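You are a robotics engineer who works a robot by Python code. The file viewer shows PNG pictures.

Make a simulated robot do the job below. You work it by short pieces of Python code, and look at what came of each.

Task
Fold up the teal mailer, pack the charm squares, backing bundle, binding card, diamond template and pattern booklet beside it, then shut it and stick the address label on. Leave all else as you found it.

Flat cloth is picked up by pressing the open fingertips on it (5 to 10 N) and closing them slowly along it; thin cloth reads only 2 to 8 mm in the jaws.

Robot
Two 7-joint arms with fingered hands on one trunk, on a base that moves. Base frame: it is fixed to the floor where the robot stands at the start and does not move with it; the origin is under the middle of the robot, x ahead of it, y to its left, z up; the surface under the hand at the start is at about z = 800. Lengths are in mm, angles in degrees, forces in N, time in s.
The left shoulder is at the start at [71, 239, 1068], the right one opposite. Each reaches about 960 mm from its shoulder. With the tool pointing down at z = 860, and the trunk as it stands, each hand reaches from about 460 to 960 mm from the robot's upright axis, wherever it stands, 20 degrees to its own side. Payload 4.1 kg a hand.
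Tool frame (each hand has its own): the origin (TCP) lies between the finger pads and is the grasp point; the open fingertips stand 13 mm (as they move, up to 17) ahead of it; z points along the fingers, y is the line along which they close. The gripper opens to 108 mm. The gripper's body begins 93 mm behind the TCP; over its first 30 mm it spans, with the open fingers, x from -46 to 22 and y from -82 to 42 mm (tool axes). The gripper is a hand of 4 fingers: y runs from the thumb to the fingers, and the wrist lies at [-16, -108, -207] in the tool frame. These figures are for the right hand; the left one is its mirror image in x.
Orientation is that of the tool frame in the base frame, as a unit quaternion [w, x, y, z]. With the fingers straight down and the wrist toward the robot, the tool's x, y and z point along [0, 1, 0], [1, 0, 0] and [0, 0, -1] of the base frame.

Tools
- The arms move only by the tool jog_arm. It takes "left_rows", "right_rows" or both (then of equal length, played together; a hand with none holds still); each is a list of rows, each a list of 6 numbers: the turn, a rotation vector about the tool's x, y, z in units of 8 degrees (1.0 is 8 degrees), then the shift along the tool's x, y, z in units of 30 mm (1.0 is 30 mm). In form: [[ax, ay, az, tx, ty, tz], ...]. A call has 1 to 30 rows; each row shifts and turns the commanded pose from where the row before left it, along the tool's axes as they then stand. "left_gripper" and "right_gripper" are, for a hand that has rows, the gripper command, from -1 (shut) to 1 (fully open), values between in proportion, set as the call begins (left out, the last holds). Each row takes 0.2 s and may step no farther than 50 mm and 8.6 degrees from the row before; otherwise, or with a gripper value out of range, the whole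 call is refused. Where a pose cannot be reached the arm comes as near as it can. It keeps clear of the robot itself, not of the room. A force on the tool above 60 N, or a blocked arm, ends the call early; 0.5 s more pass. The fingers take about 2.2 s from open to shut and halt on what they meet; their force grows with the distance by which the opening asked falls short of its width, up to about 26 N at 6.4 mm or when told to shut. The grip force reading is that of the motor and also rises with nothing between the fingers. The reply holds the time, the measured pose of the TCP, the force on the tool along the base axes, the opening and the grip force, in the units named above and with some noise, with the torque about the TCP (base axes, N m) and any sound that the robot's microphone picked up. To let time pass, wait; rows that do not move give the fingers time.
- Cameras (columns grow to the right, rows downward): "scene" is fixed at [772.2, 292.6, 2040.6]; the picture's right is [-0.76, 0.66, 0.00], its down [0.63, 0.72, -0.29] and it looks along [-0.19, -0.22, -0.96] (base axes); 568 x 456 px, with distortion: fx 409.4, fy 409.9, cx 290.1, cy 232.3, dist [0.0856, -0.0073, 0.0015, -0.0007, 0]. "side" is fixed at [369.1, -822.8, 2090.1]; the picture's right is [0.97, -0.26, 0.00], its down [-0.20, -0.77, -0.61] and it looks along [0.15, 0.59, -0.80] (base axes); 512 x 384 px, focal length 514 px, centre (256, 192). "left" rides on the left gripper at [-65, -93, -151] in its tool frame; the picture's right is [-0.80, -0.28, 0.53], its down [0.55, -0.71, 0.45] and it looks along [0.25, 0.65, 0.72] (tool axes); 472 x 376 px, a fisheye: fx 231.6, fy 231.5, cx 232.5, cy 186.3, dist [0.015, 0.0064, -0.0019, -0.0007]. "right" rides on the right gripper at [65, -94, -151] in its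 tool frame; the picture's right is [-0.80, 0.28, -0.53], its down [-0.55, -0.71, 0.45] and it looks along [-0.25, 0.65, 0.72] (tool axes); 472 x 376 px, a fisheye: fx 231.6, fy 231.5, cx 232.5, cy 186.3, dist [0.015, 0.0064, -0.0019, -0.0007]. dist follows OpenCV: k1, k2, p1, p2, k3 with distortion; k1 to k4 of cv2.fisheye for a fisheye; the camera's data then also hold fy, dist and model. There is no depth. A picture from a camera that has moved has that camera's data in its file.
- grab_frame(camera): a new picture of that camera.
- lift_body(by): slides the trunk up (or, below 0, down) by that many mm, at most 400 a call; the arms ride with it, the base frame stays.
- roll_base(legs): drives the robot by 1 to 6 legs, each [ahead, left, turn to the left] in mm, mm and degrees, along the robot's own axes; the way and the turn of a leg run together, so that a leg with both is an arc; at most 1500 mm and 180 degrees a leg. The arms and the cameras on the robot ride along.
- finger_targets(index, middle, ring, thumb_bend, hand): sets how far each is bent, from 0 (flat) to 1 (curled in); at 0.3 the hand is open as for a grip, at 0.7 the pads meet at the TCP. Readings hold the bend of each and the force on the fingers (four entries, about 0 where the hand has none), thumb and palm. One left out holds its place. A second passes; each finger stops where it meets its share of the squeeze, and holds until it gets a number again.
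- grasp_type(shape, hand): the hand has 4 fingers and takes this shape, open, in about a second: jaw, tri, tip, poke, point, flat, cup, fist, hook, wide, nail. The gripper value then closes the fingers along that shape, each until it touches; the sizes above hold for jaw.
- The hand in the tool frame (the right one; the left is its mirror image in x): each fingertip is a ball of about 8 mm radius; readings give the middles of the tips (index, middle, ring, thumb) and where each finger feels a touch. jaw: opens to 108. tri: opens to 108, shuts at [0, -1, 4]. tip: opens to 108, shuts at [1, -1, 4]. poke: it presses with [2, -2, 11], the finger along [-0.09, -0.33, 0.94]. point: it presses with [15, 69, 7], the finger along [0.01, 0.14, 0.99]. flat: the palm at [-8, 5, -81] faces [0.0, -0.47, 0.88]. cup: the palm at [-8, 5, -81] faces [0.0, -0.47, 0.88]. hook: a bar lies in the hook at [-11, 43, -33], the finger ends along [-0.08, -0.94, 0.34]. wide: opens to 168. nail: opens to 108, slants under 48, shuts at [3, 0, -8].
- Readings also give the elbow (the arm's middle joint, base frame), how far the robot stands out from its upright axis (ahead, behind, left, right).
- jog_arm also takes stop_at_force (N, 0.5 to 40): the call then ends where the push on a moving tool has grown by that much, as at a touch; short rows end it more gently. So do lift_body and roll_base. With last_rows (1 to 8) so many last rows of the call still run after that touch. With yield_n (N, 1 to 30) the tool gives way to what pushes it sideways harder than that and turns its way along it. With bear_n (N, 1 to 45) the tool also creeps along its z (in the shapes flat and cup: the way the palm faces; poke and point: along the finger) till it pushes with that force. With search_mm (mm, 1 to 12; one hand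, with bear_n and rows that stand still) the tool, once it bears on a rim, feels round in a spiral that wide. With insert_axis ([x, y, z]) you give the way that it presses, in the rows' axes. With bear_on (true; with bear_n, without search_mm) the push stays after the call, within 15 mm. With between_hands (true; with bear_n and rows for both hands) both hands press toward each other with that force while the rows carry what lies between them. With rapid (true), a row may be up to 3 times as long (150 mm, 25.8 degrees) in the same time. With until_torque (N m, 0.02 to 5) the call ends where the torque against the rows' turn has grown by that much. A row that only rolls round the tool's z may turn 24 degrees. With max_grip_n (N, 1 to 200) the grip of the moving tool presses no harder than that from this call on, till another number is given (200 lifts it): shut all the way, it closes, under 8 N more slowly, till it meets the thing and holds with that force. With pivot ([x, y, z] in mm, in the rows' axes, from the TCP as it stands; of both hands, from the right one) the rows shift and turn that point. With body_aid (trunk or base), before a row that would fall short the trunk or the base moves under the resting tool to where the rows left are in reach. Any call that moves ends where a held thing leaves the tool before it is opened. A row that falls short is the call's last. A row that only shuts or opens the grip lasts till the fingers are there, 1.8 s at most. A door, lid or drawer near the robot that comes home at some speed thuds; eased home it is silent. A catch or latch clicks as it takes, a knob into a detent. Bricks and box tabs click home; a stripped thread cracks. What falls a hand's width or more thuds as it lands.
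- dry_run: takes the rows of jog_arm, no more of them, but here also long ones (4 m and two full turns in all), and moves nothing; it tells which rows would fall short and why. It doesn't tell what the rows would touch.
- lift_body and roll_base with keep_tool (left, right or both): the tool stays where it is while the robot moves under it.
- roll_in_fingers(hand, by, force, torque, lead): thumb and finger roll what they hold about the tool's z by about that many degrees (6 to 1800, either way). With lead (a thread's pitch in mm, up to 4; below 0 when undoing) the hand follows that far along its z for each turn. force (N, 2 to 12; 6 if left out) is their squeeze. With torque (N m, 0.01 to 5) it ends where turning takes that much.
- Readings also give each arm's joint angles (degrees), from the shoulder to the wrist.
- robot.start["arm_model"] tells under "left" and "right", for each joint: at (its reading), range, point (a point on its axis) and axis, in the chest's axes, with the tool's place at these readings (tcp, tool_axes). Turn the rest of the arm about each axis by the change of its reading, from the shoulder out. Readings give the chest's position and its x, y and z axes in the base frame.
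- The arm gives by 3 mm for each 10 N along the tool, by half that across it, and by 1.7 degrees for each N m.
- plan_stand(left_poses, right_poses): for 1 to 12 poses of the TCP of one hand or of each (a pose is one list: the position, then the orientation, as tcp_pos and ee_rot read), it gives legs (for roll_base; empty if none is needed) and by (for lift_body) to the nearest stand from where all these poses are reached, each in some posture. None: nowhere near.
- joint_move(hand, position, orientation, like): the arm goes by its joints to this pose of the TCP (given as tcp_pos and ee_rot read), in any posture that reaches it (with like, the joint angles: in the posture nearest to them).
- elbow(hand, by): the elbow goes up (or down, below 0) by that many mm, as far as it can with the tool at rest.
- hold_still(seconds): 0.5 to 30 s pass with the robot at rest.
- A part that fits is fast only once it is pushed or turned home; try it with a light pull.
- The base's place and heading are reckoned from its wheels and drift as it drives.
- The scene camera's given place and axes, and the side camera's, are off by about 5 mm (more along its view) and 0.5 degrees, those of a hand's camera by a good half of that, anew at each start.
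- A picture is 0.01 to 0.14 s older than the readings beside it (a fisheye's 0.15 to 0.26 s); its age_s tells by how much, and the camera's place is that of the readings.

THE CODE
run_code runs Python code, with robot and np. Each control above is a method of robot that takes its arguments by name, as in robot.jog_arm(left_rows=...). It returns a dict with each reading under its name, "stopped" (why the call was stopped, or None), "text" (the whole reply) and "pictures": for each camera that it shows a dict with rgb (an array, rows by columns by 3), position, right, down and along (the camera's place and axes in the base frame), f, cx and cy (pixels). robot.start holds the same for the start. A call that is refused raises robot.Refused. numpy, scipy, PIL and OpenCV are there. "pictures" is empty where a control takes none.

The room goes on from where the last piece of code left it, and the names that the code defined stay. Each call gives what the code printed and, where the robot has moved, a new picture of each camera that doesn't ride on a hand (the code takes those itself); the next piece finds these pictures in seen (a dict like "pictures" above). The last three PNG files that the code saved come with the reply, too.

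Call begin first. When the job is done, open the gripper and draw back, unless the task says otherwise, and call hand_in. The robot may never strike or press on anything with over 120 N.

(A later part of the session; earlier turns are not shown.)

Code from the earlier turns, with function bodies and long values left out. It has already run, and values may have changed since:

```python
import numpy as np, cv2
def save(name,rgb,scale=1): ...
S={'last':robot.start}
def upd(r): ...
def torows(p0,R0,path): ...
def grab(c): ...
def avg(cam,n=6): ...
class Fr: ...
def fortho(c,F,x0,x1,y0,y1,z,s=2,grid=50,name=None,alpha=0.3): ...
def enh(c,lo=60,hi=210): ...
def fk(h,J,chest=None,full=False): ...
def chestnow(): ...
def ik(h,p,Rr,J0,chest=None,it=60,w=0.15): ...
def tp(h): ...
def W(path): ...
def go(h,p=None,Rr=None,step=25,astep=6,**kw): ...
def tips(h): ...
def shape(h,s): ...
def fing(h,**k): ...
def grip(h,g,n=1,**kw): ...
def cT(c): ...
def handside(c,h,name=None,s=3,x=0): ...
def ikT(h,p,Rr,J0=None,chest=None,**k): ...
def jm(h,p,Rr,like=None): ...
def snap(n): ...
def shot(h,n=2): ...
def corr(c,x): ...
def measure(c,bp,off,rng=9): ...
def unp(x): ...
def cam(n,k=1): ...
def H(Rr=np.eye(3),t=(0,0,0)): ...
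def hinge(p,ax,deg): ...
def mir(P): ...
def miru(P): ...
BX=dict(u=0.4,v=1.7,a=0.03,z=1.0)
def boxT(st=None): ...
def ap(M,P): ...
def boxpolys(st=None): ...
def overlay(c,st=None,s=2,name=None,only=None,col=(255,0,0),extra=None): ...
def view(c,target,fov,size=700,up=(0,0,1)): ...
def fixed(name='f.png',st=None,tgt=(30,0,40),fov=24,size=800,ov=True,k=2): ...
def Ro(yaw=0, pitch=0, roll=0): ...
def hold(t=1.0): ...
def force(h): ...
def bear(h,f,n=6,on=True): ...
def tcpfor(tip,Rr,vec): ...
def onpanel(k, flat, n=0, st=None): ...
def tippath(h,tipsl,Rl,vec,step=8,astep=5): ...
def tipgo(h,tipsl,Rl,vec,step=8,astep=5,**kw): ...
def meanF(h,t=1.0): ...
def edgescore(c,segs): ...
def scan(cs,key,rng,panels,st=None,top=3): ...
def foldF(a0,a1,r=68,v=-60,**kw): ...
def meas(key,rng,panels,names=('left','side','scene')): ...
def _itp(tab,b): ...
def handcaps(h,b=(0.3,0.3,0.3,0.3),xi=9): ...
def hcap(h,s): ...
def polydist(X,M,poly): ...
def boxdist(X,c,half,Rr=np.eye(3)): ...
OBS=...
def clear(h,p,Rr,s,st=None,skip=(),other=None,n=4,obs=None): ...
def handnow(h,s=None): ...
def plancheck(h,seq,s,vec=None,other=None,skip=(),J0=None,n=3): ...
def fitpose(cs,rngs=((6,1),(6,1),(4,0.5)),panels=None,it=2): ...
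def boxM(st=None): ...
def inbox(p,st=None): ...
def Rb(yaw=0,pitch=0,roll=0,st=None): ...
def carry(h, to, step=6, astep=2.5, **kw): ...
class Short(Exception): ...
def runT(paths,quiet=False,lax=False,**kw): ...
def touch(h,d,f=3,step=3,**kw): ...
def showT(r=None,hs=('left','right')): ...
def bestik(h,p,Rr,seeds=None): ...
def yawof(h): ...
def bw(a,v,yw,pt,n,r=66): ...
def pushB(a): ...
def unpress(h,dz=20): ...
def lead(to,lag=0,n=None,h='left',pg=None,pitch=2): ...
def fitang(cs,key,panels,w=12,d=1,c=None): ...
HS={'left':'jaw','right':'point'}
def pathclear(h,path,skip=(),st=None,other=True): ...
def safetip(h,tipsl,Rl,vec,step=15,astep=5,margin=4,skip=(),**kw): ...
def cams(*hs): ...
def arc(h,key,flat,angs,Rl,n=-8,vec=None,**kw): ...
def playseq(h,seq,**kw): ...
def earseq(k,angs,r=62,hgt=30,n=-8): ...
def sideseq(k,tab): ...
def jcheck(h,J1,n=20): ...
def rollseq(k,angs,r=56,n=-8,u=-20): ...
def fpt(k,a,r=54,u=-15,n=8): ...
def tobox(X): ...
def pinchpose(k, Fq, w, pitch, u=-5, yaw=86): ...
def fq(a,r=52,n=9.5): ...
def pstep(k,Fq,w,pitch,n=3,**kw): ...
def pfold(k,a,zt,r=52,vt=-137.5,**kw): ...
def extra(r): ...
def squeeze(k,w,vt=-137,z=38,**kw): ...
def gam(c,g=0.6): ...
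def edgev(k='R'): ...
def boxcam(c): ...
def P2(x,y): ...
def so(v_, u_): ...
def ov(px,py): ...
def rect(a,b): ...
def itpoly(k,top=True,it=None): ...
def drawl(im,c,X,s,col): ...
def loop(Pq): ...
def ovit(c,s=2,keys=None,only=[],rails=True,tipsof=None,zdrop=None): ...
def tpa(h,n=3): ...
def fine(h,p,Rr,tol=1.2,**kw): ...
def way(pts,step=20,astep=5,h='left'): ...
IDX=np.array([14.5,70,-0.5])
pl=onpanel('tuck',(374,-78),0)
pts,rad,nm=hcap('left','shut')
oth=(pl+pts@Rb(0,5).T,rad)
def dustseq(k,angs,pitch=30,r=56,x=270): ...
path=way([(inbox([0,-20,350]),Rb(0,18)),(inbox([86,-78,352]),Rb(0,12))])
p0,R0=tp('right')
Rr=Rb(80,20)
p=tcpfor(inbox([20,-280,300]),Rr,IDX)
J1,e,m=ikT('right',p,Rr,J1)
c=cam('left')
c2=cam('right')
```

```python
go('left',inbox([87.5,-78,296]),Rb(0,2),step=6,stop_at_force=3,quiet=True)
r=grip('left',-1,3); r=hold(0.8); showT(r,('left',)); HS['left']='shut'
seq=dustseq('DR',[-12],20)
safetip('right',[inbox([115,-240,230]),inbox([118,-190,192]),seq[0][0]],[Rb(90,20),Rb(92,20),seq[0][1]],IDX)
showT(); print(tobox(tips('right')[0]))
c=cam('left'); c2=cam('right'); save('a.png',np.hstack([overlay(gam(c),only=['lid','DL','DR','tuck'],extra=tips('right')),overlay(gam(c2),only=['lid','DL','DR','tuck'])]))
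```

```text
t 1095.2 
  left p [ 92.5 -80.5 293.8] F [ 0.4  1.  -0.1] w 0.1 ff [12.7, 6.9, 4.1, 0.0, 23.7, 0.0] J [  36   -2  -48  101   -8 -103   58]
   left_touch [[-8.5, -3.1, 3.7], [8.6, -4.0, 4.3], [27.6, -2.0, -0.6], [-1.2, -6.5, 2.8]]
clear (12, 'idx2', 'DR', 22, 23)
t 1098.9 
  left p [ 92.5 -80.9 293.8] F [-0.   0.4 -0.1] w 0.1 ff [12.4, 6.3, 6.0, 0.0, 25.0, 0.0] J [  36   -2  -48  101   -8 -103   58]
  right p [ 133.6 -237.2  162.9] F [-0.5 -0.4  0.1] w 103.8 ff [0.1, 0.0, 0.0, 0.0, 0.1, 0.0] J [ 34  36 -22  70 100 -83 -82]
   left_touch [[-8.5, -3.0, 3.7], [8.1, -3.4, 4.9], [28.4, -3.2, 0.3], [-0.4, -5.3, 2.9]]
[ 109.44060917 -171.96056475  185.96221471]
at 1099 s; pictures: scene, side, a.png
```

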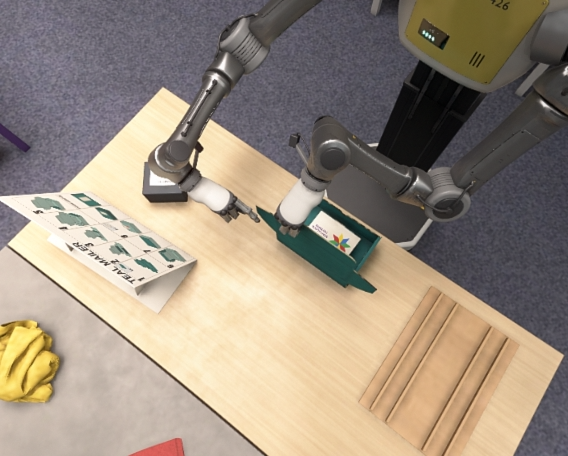

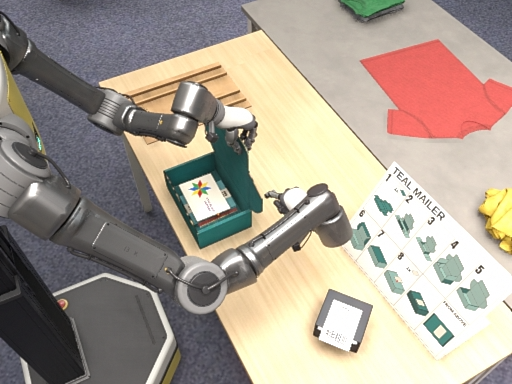

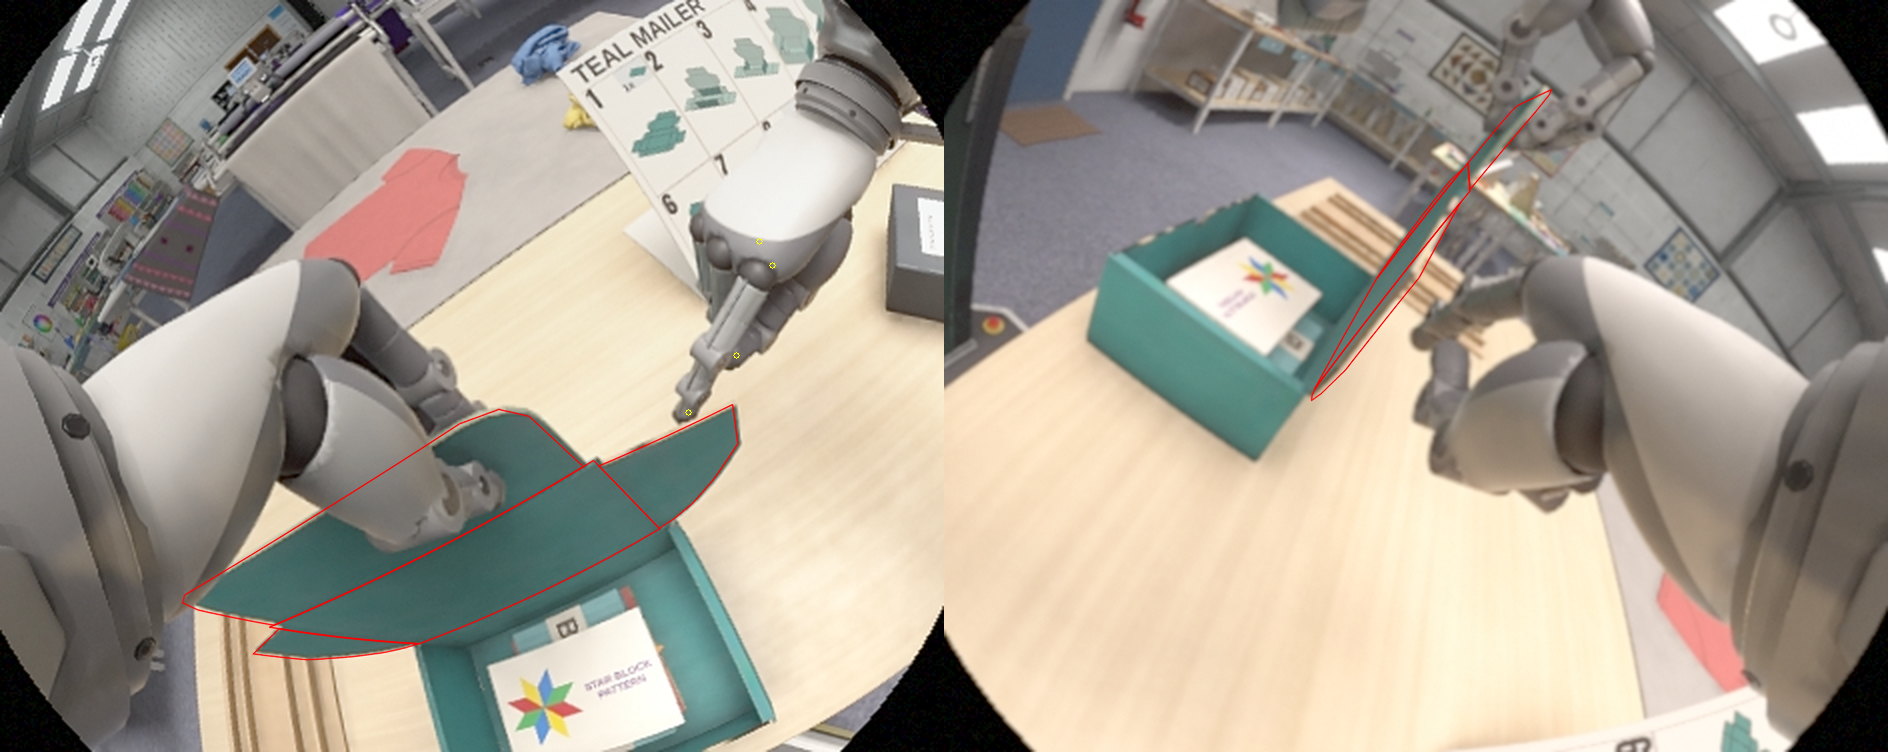

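```python
def dustgo(k,angs,pitch=20,**kw):
    h='right' if k=='DR' else 'left'
    r=playseq(h,dustseq(k,angs,pitch),step=5,**kw); F=meanF(h,0.6); o='left' if h=='right' else 'right'
    print(angs[-1],'F',F,'other',force(o).round(1),'ff',S['last'][h+'_finger forces'],np.round(S['last'][h+'_joint angles']),extra(r))
dustgo('DR',[0,10,20,30]); dustgo('DR',[40,50,55])
cs=cams('left','right')
BX['DR']=50
fitpose(cs,((8,2),(8,2),(6,1)),panels=['base','F','B','L','R','DL'],it=2)
fitang(cs,'lid',['lid','DL','tuck'],5,0.5); fitang(cs,'DR',['DR'],25,1)
save('a.png',np.hstack([overlay(gam(c),only=['F','L','R','lid','DL','DR','tuck']) for c in cs[2:]]))
```

```text
30 F [ 2.15 -0.42  0.33] other [-1.9 -0.1  0.1] ff [1.8, 0.1, 0.0, 0.0, 0.0, 0.0] [ 22.  41. -20.  90.  99. -72. -70.] {}
55 F [ 1.26 -2.59 -0.27] other [-0.4  1.9  0.7] ff [2.3, 0.0, 0.0, 0.0, 0.1, 0.0] [ 14.  42. -20. 101.  92. -64. -61.] {}
{'u': -3.8, 'v': -3.8, 'a': -1.8}
lid [(-1.0, 1642), (4.0, 55)]
DR [(48.0, 488), (28.0, 382), (75.0, -72)]
at 1104 s; pictures: scene, side, a.png
```

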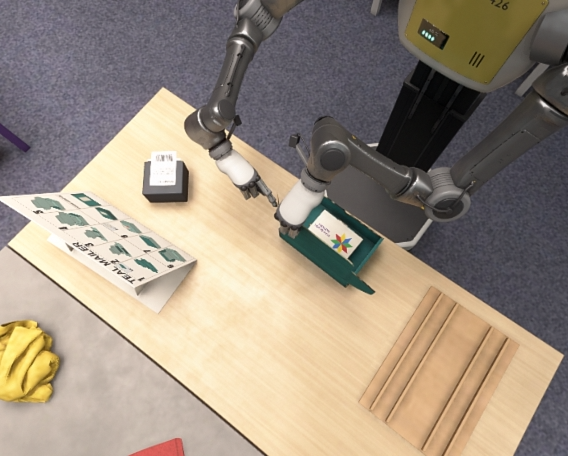

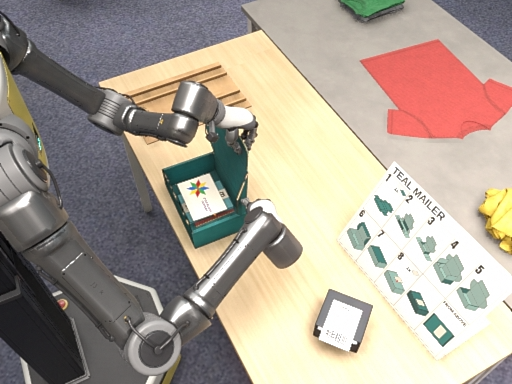

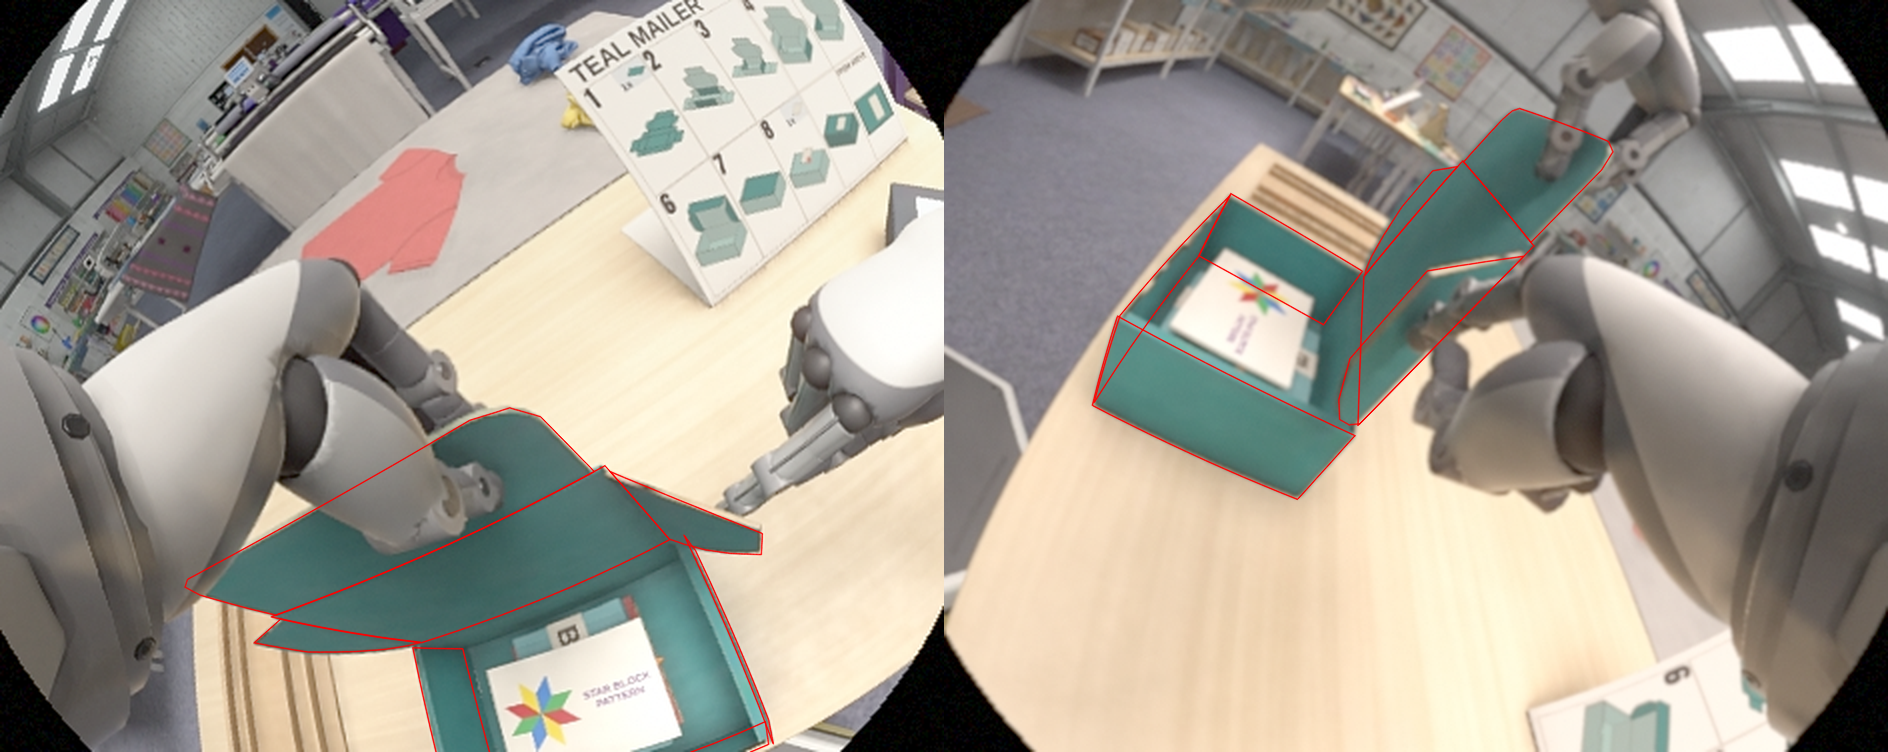

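```python
def refit(cs,keys=('lid',),w=6):
    fitpose(cs,((w,w/4),(w,w/4),(4,1)),panels=['base','F','B','L','R'],it=2)
    fitang(cs,'lid',['lid','tuck'],5,0.5)
def pic(cs,name='a.png',only=['F','L','R','lid','DL','DR','tuck']): save(name,np.hstack([overlay(gam(c),only=only) for c in cs]))
dustgo('DR',[60,70,80,90]); dustgo('DR',[100,108,115])
cs=cams('left','right'); BX['DR']=113
refit(cs); fitang(cs,'DR',['DR'],15,1); pic(cs[2:],'a.png')
dustgo('DR',[108,100,92]);dustgo('DR',[85,78,70]); dustgo('DR',[62,55]); hold(1)
cs=cams('left','right'); fitang(cs,'DR',['DR'],25,1,c=80); pic(cs[2:],'b.png')
```

```text
90 F [ 0.4  -1.84 -1.05] other [-0.7  1.8 -0.4] ff [1.8, 0.0, 0.0, 0.1, 0.1, 0.0] [  1.  39. -21. 119.  66. -51. -34.] {}
115 F [-0.46 -1.59 -0.52] other [-0.8  1.3 -0.2] ff [1.9, 0.0, 0.0, 0.1, 0.0, 0.0] [ -2.  33. -22. 123.  51. -51. -24.] {}
{'u': -5.3, 'v': 2.2, 'a': -4.3}
lid [(-2.5, 1520), (2.0, 65)]
DR [(110.0, 133), (115.0, 46), (128.0, 19)]
92 F [-0.35 -0.66  0.53] other [-0.8  1.1  0. ] ff [0.6, 0.0, 0.0, 0.1, 0.0, 0.0] [ -1.  38. -22. 121.  60. -49. -30.] {}
70 F [ 0.18 -0.47 -0.05] other [-0.3  0.5  0.9] ff [0.2, 0.0, 0.0, 0.0, 0.1, 0.0] [  5.  44. -22. 114.  78. -52. -44.] {}
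55 F [ 0.05 -0.05 -0.05] other [-0.7  0.6  0.3] ff [0.0, 0.1, 0.0, 0.0, 0.0, 0.0] [ 10.  45. -21. 108.  88. -57. -53.] {}
DR [(69.0, 590), (66.0, 537), (76.0, 242)]
at 1117 s; pictures: scene, side, a.png, b.png
```

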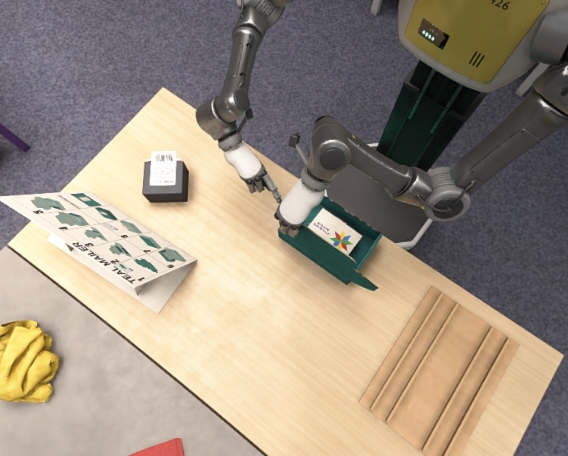

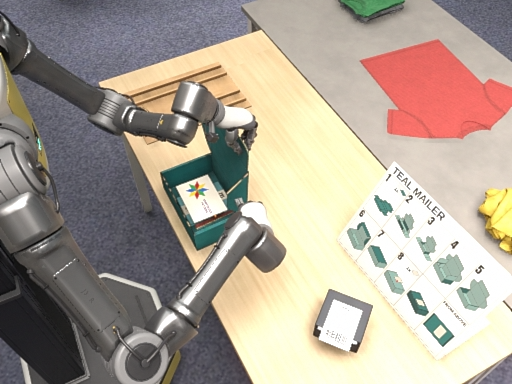

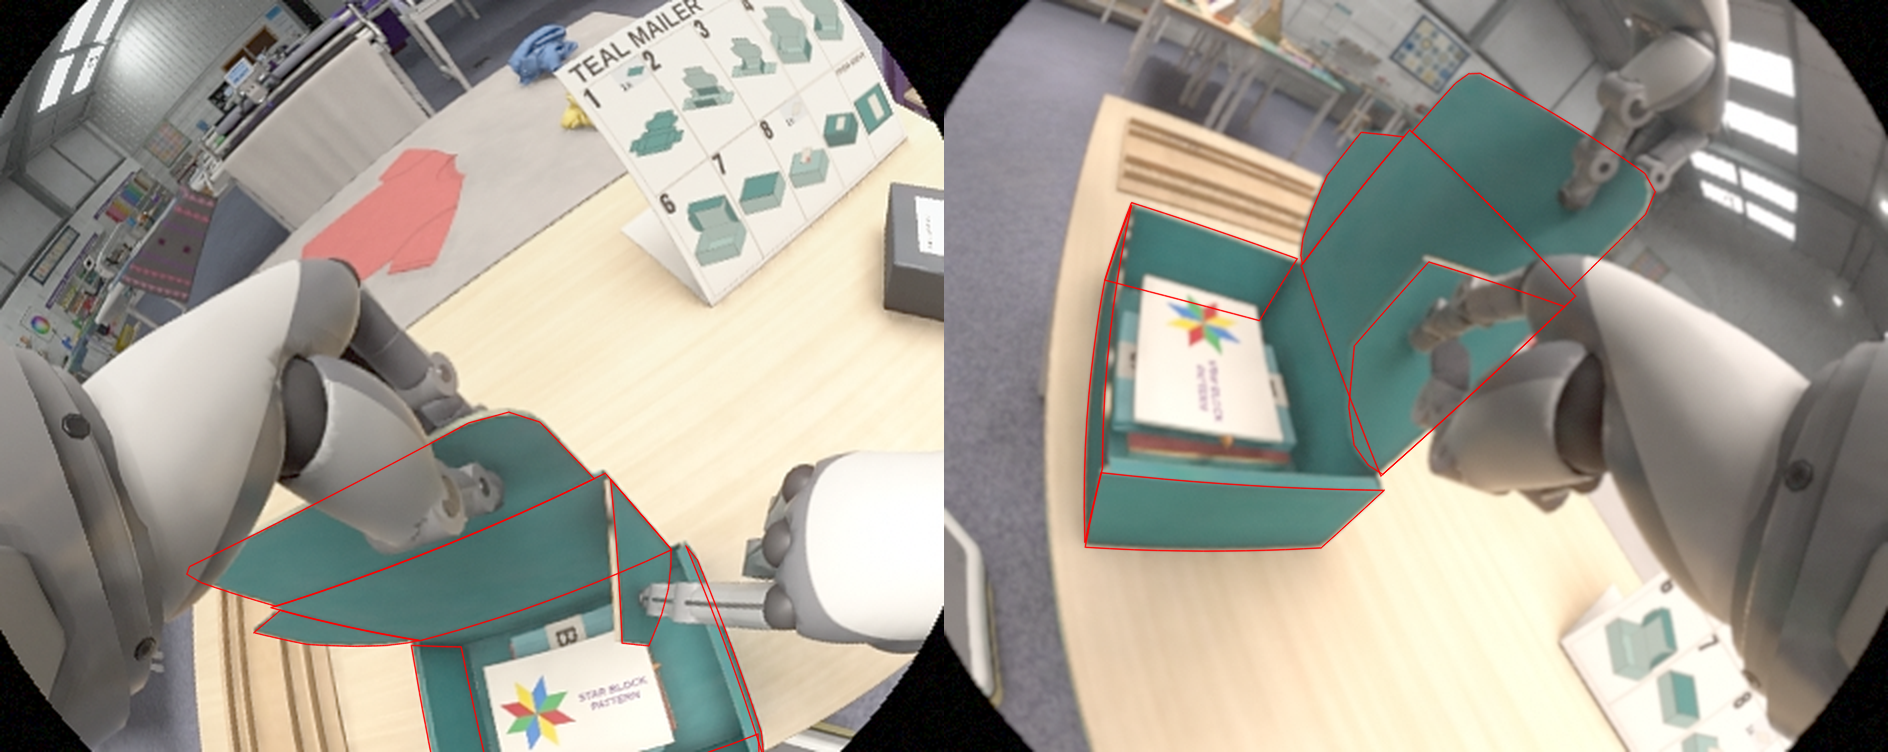

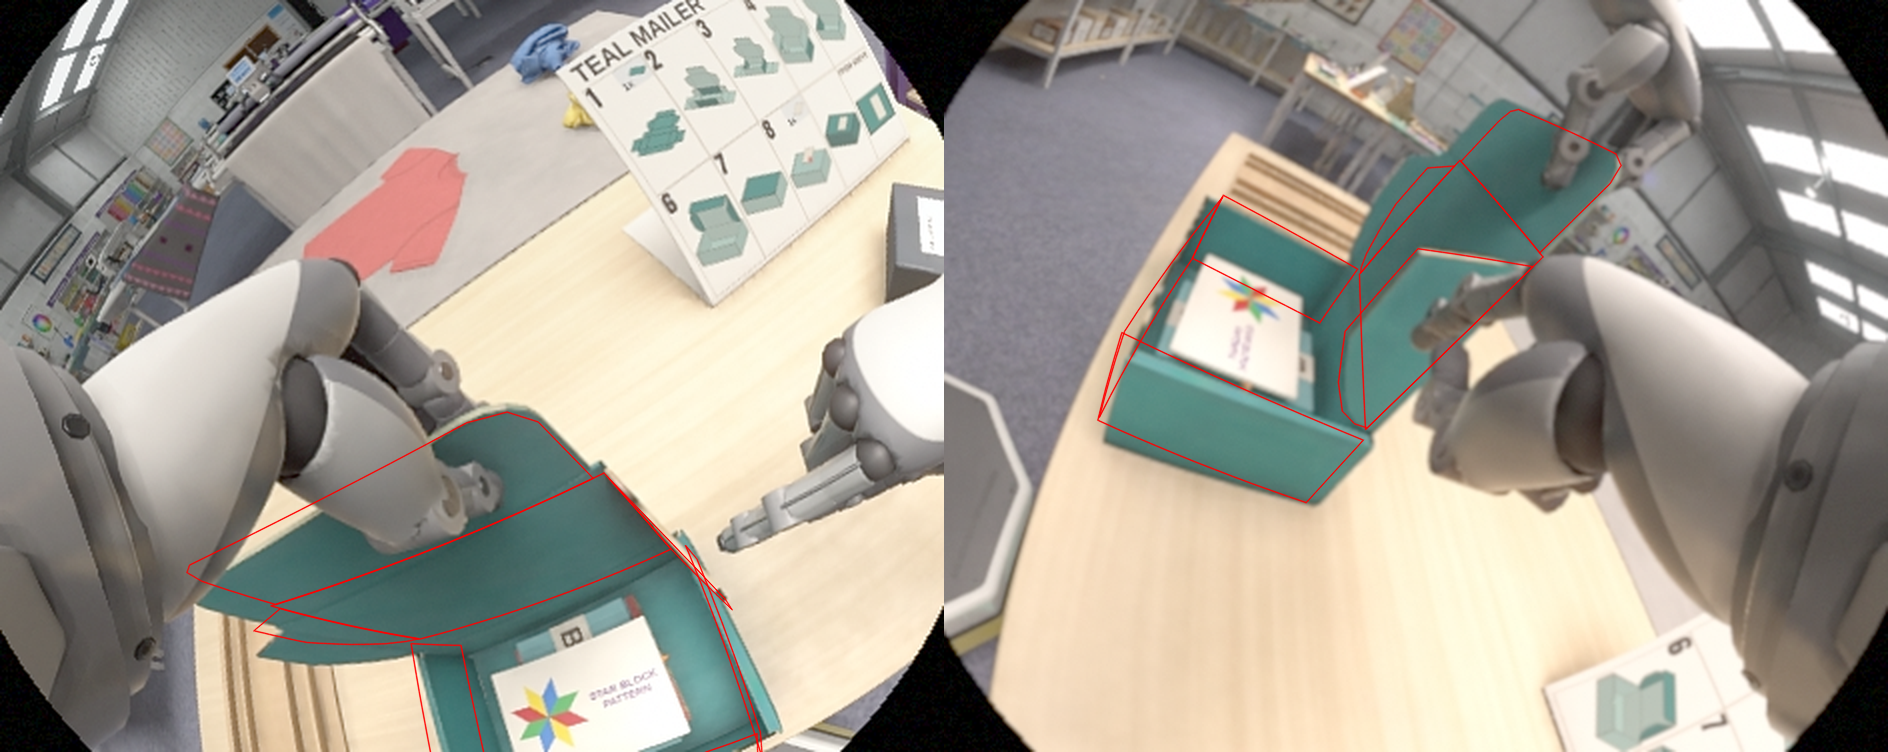

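```python
B0=dict(BX)
BX.update(u=1,v=-5,a=1,lid=0); refit(cs); fitang(cs,'DR',['DR'],20,1,c=76); B1=dict(BX); pic(cs[2:],'a.png')
BX.update(u=-3,v=0,a=-2.5,lid=-1.5)
dustgo('DR',[70,80,90,100])
BX.update(B0)
dustgo('DR',[108,116,122])
cs=cams('left','right'); refit(cs); fitang(cs,'DR',['DR'],15,1,c=120)
dustgo('DR',[112,104,96]);BX.update(B1);dustgo('DR',[92,84,76,68]); hold(1)
cs=cams('left','right'); refit(cs); fitang(cs,'DR',['DR'],15,1,c=84); pic(cs[2:],'b.png')
```

```text
{'u': -8.0, 'v': -8.8, 'a': 1.0}
lid [(-1.0, 1232), (4.5, 205), (-4.5, -483)]
DR [(79.0, 485), (76.0, 461), (84.0, 241)]
100 F [-0.63 -1.29  0.07] other [0.2 0.7 0.2] ff [0.8, 0.1, 0.0, 0.0, 0.0, 0.0] [ -0.  38. -23. 121.  58. -49. -27.] {}
122 F [-0.59 -1.42 -0.57] other [ 0.7  0.3 -0.4] ff [1.4, 0.1, 0.1, 0.0, 0.0, 0.1] [ -4.  29. -24. 124.  41. -51. -18.] {}
{'u': -0.8, 'v': -6.0, 'a': -0.3}
lid [(1.0, 1411)]
DR [(135.0, 180), (123.0, 166)]
96 F [ 0.26 -0.08 -0.15] other [0.4 0.2 0.4] ff [0.1, 0.0, 0.1, 0.0, 0.1, 0.1] [  2.  41. -24. 119.  65. -48. -32.] {}
68 F [0.19 0.17 0.24] other [ 0.5 -0.4 -0.3] ff [0.2, 0.0, 0.0, 0.1, 0.0, 0.0] [ 11.  46. -23. 108.  89. -55. -54.] {}
{'u': -2.8, 'v': -9.6, 'a': 2.0}
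lid [(1.5, 1630)]
DR [(90.0, 179), (87.0, 165), (79.0, 90)]
at 1129 s; pictures: scene, side, a.png, b.png
```

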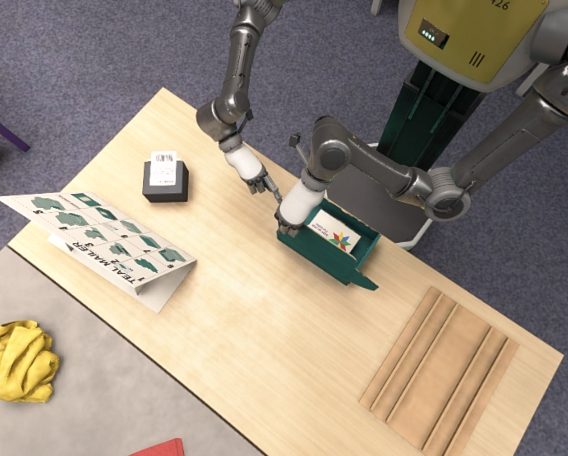

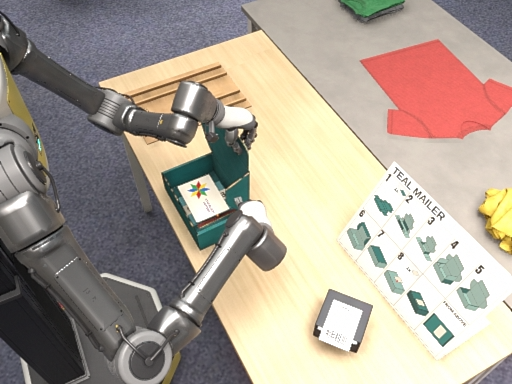

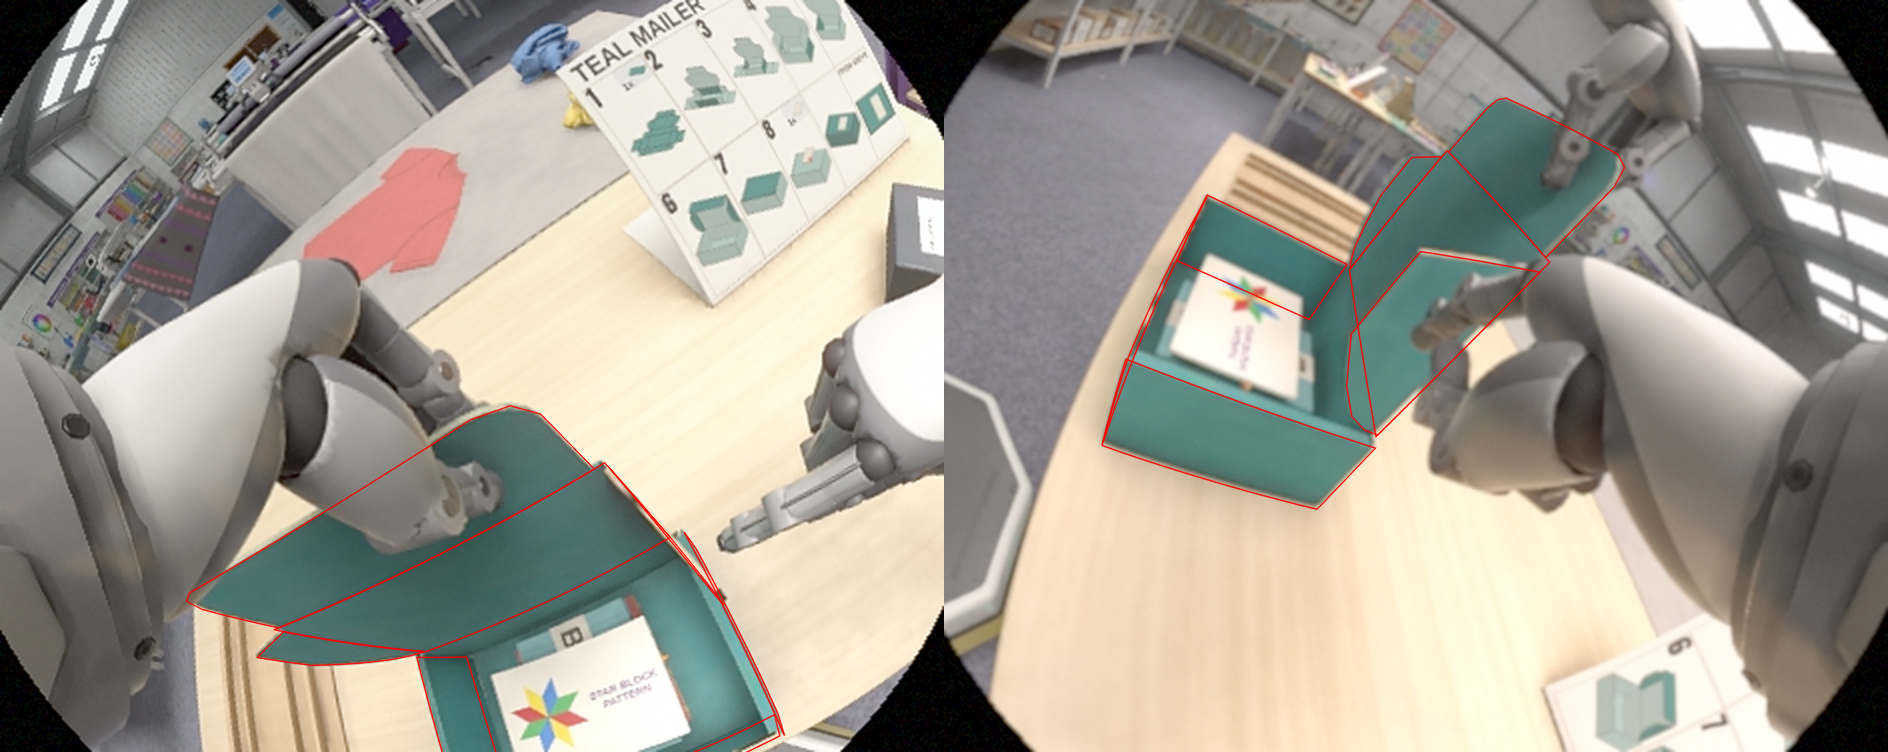

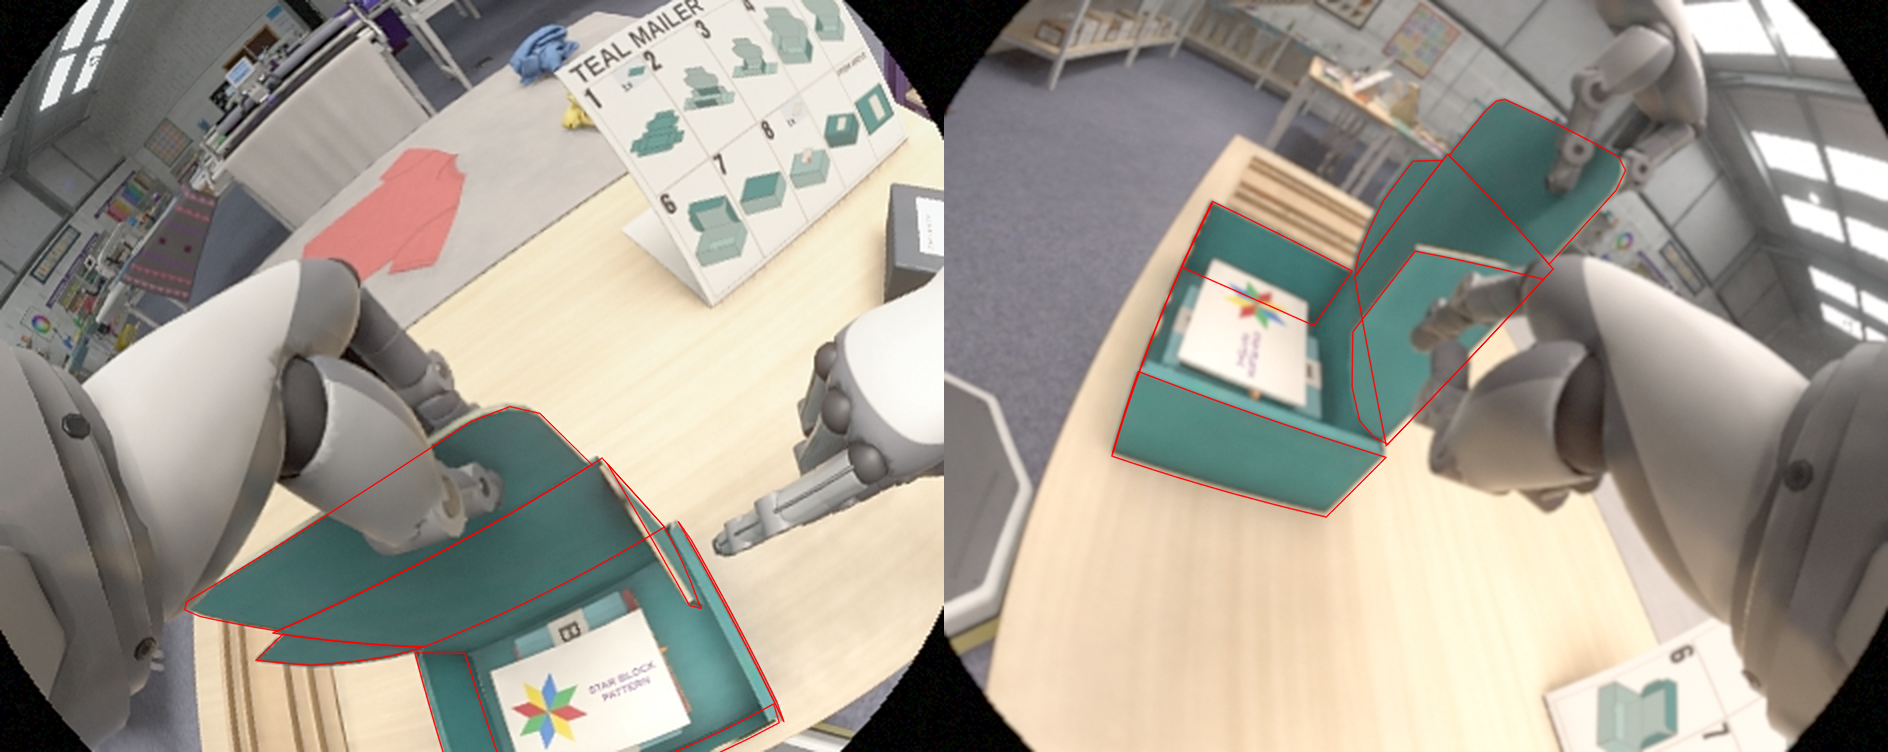

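```python
safetip('right',[inbox([10,-190,215]),inbox([-30,-220,330])],[Rb(65,20),Rb(45,20)],IDX)
grip('left',0,3); HS['left']=(0.5,0.5,0.5,0.5)
go('left',inbox([88,-74,352]),Rb(0,12),step=10,stop_at_force=3,quiet=True)
path=way([(inbox([30,60,365]),Rb(-25,18)),(inbox([10,330,300]),Rb(-75,20))]); print(pathclear('left',path))
runT({'left':path})
shape('left','point'); HS['left']='point'
shape('right','jaw'); grip('right',0,2,max_grip_n=200); HS['right']=(0.5,0.5,0.5,0.5)
cs=cams('left','right'); refit(cs); fitang(cs,'DR',['DR'],10,1); pic(cs[2:])
print(S['last']['left_fingertips'])
path=way([(inbox([0,-60,355]),Rb(15,18)),(inbox([86,78,352]),Rb(0,12))],h='right'); print(pathclear('right',path))
```

```text
clear (29, 'idx3', 'DR', 0, 19)
(31, 'idx3', 'tuck', 2, 22)
t 1142.0 
  left p [ -4.8 326.2 297.1] F [ 0.1  0.6 -0.6] w 53.6 ff [0.1, 0.1, 0.0, 0.1, 0.0, 0.0] J [  6  76 -16 117 121 -48 -60]
{'u': -1.3, 'v': -8.8, 'a': 2.5}
lid [(1.5, 2006), (6.5, 0)]
DR [(91.0, 121)]
[[-14.6, 68.2, -0.3], [11.0, -7.0, -61.2], [26.7, -10.6, -67.1], [-11.3, 34.3, -29.6]]
(24, 'idx3', 'tuck', 17, 21)
at 1147 s; pictures: scene, side, a.png
```

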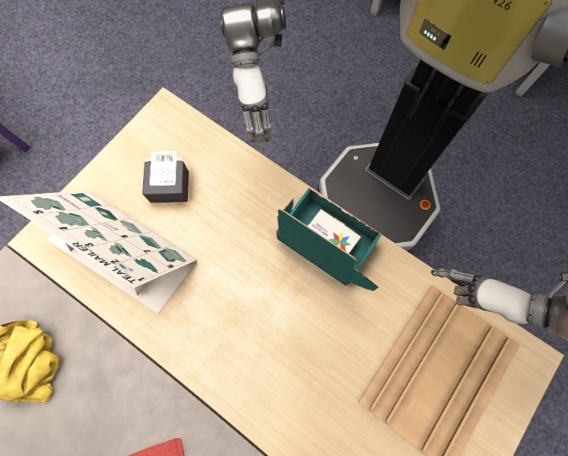

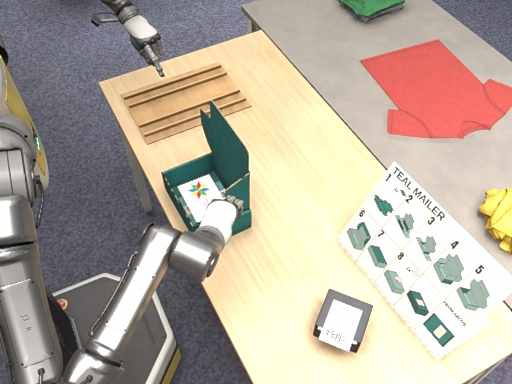

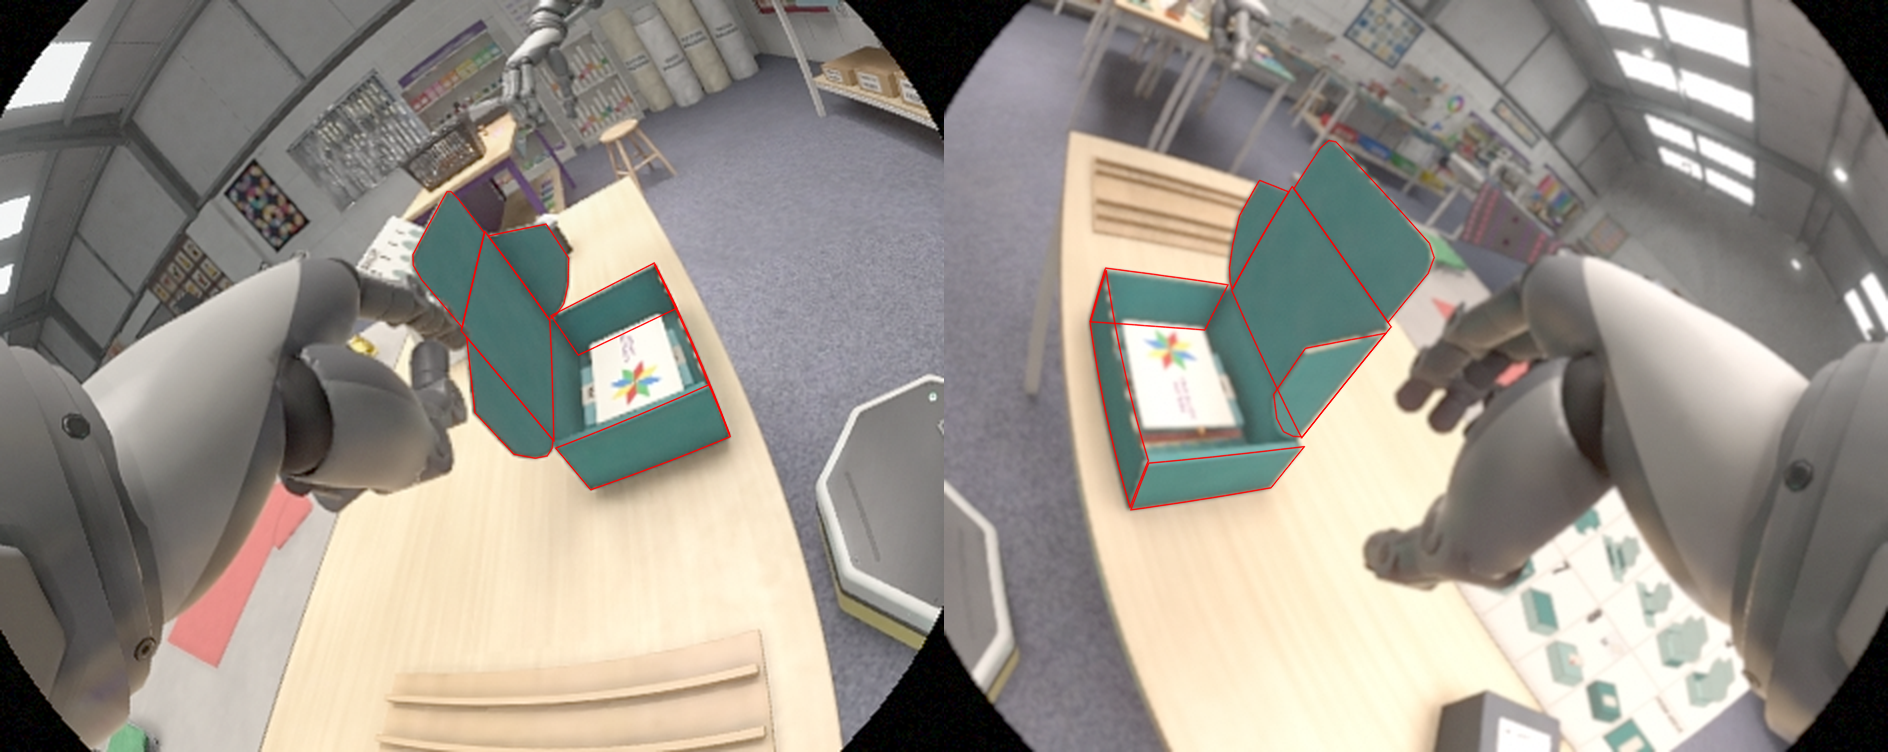

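```python
runT({'right':path})
go('right',inbox([88.5,78,296]),Rb(0,2),step=6,stop_at_force=3,quiet=True)
r=grip('right',-1,3); r=hold(0.8); showT(r,('right',)); HS['right']='shut'
LI=np.array([-14.5,68,-0.3])
seq=dustseq('DL',[-12],20)
safetip('left',[inbox([115,240,230]),inbox([118,190,192]),seq[0][0]],[Rb(-90,20),Rb(-92,20),seq[0][1]],LI)
showT(); print(tobox(tips('left')[0]))
dustgo('DL',[0,10,20,30]); dustgo('DL',[40,50,55])
cs=cams('left','right'); BX['DL']=50; BX['a']+=2; refit(cs,w=8); fitang(cs,'DL',['DL'],20,1); pic(cs[2:])
```

```text
t 1152.0 
  right p [ 82.4  70.8 351.5] F [ 0.2  0.2 -0.7] w 53.8 ff [0.0, 0.0, 0.0, 0.0, 0.0, 0.0] J [  92   27 -104  120   32  -85  125]
t 1159.3 
  right p [ 83.6  74.4 297.5] F [-0.9 -1.1 -1.6] w 0.0 ff [13.2, 5.1, 6.0, 0.0, 24.2, 0.0] J [  89   26 -105  114   39  -76  120]
   right_touch [[8.4, -1.8, 4.2], [-9.3, -1.6, 2.3], [-26.9, -1.7, 1.0], [1.0, -4.7, 2.6]]
clear (11, 'idx2', 'DL', 23, 24)
t 1163.9 
  left p [114.9 227.3 164. ] F [0.  0.2 0.1] w 103.6 ff [0.0, 0.0, 0.0, 0.0, 0.1, 0.0] J [ 32  46 -33  81 109 -68 -77]
  right p [ 83.9  74.4 297.7] F [ 0.3 -0.7 -2.1] w 0.0 ff [14.6, 3.9, 5.9, 0.0, 24.3, 0.1] J [  89   25 -105  114   39  -76  120]
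   right_touch [[9.8, -2.0, 3.9], [-8.4, -1.4, 2.5], [-27.0, -2.5, 0.6], [1.1, -5.3, 3.3]]
[109.72238736 167.25564293 187.53268569]
30 F [ 1.85  1.24 -0.09] other [-1.5 -0.9 -2.3] ff [2.1, 0.0, 0.0, 0.0, 0.0, 0.1] [ 21.  53. -33.  98. 105. -54. -66.] {}
55 F [2.19 2.45 0.52] other [-1.5 -2.3 -2. ] ff [3.3, 0.0, 0.1, 0.0, 0.0, 0.0] [ 16.  56. -35. 109.  96. -42. -54.] {}
{'u': -13.3, 'v': -16.8, 'a': 7.5}
lid [(-3.0, 1296), (1.0, 124), (3.0, -142)]
DL [(37.0, 784), (60.0, 8), (67.0, -5)]
at 1169 s; pictures: scene, side, a.png
```

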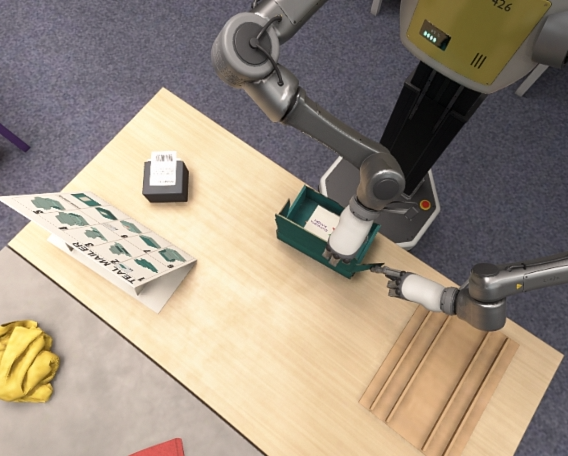

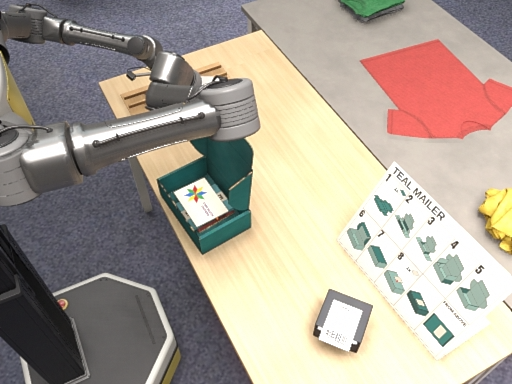

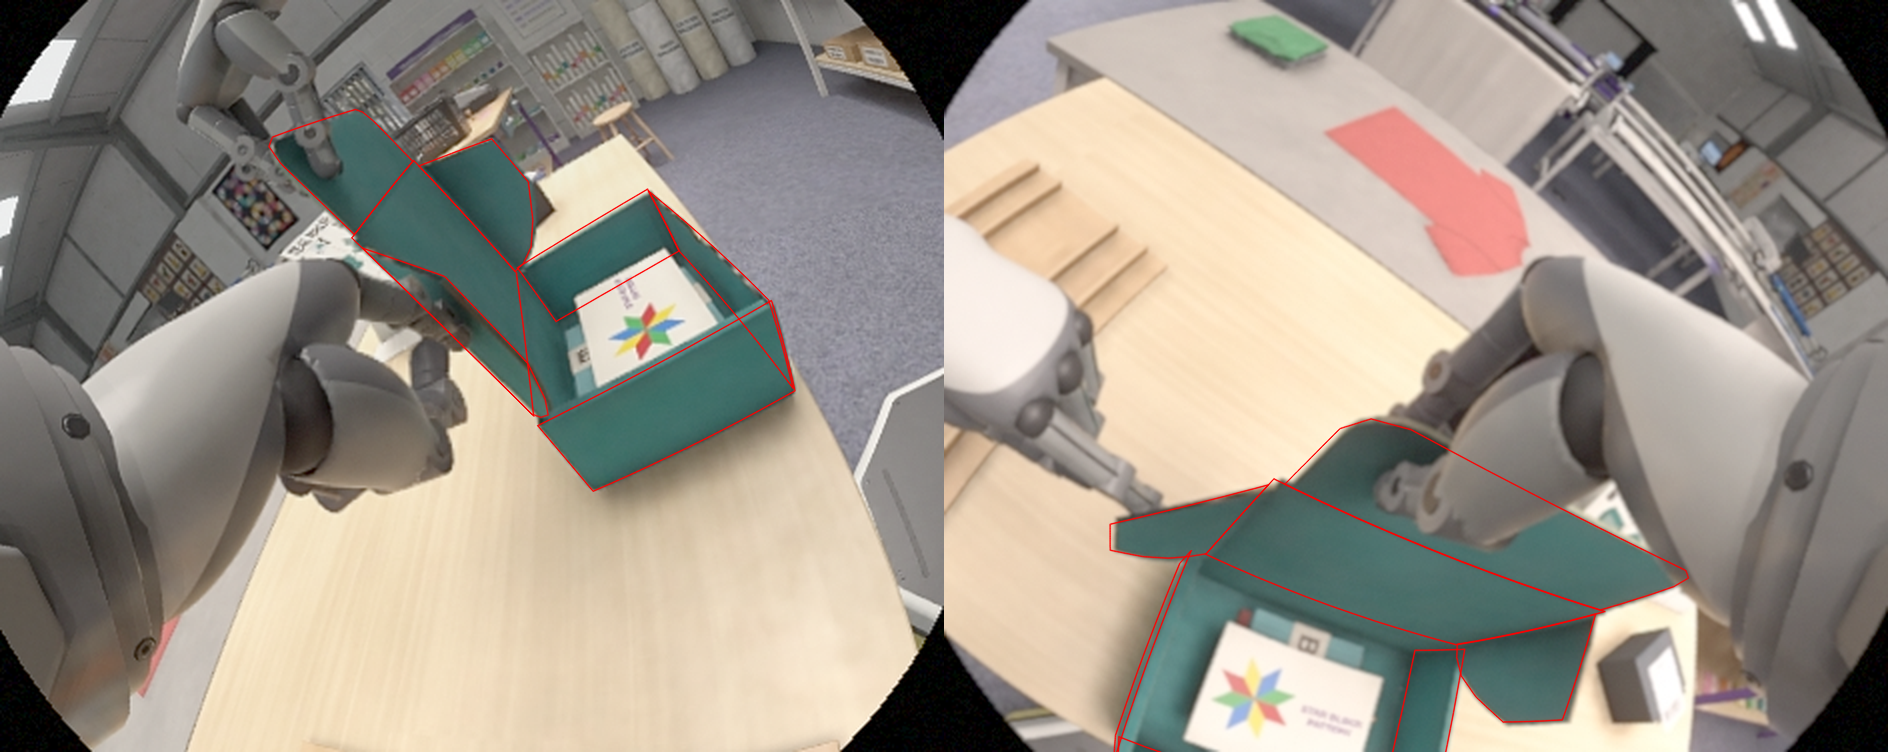

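```python
for i in range(4):
    upd(robot.jog_arm(right_rows=[[0,0,0,0,0,1/30.]])); F=meanF('right',0.6); print(F)
    if F[2]>3: break
dustgo('DL',[42,50,60,70,80])
cs=cams('left','right'); BX['DL']=78; refit(cs,w=8); fitang(cs,'DL',['DL'],20,1)
dustgo('DL',[88,96,104,112])
cs=cams('left','right'); BX['DL']=112; refit(cs,w=8); fitang(cs,'DL',['DL'],12,1); pic(cs[2:])
```

```text
[-1.17 -1.96  0.46]
[-0.42 -1.57  1.74]
[-0.77 -1.25  4.94]
80 F [-0.31  1.78 -0.08] other [-0.1 -1.1  3.2] ff [1.8, 0.0, 0.0, 0.0, 0.0, 0.0] [  3.  52. -34. 123.  60. -35. -21.] {}
{'u': -13.3, 'v': -16.8, 'a': 7.5}
lid [(-3.5, 1393), (0.0, 200)]
DL [(81.0, 280), (77.0, 225), (73.0, 134)]
112 F [-0.    1.48 -0.64] other [ 0.1 -0.5  2.5] ff [1.6, 0.0, 0.1, 0.0, 0.0, 0.0] [ -4.  37. -31. 126.  34. -43.  -6.] {}
{'u': -13.3, 'v': -17.8, 'a': 7.5}
lid [(-3.5, 1389), (0.0, 102)]
DL [(112.0, 240), (101.0, -25)]
at 1179 s; pictures: scene, side, a.png
```

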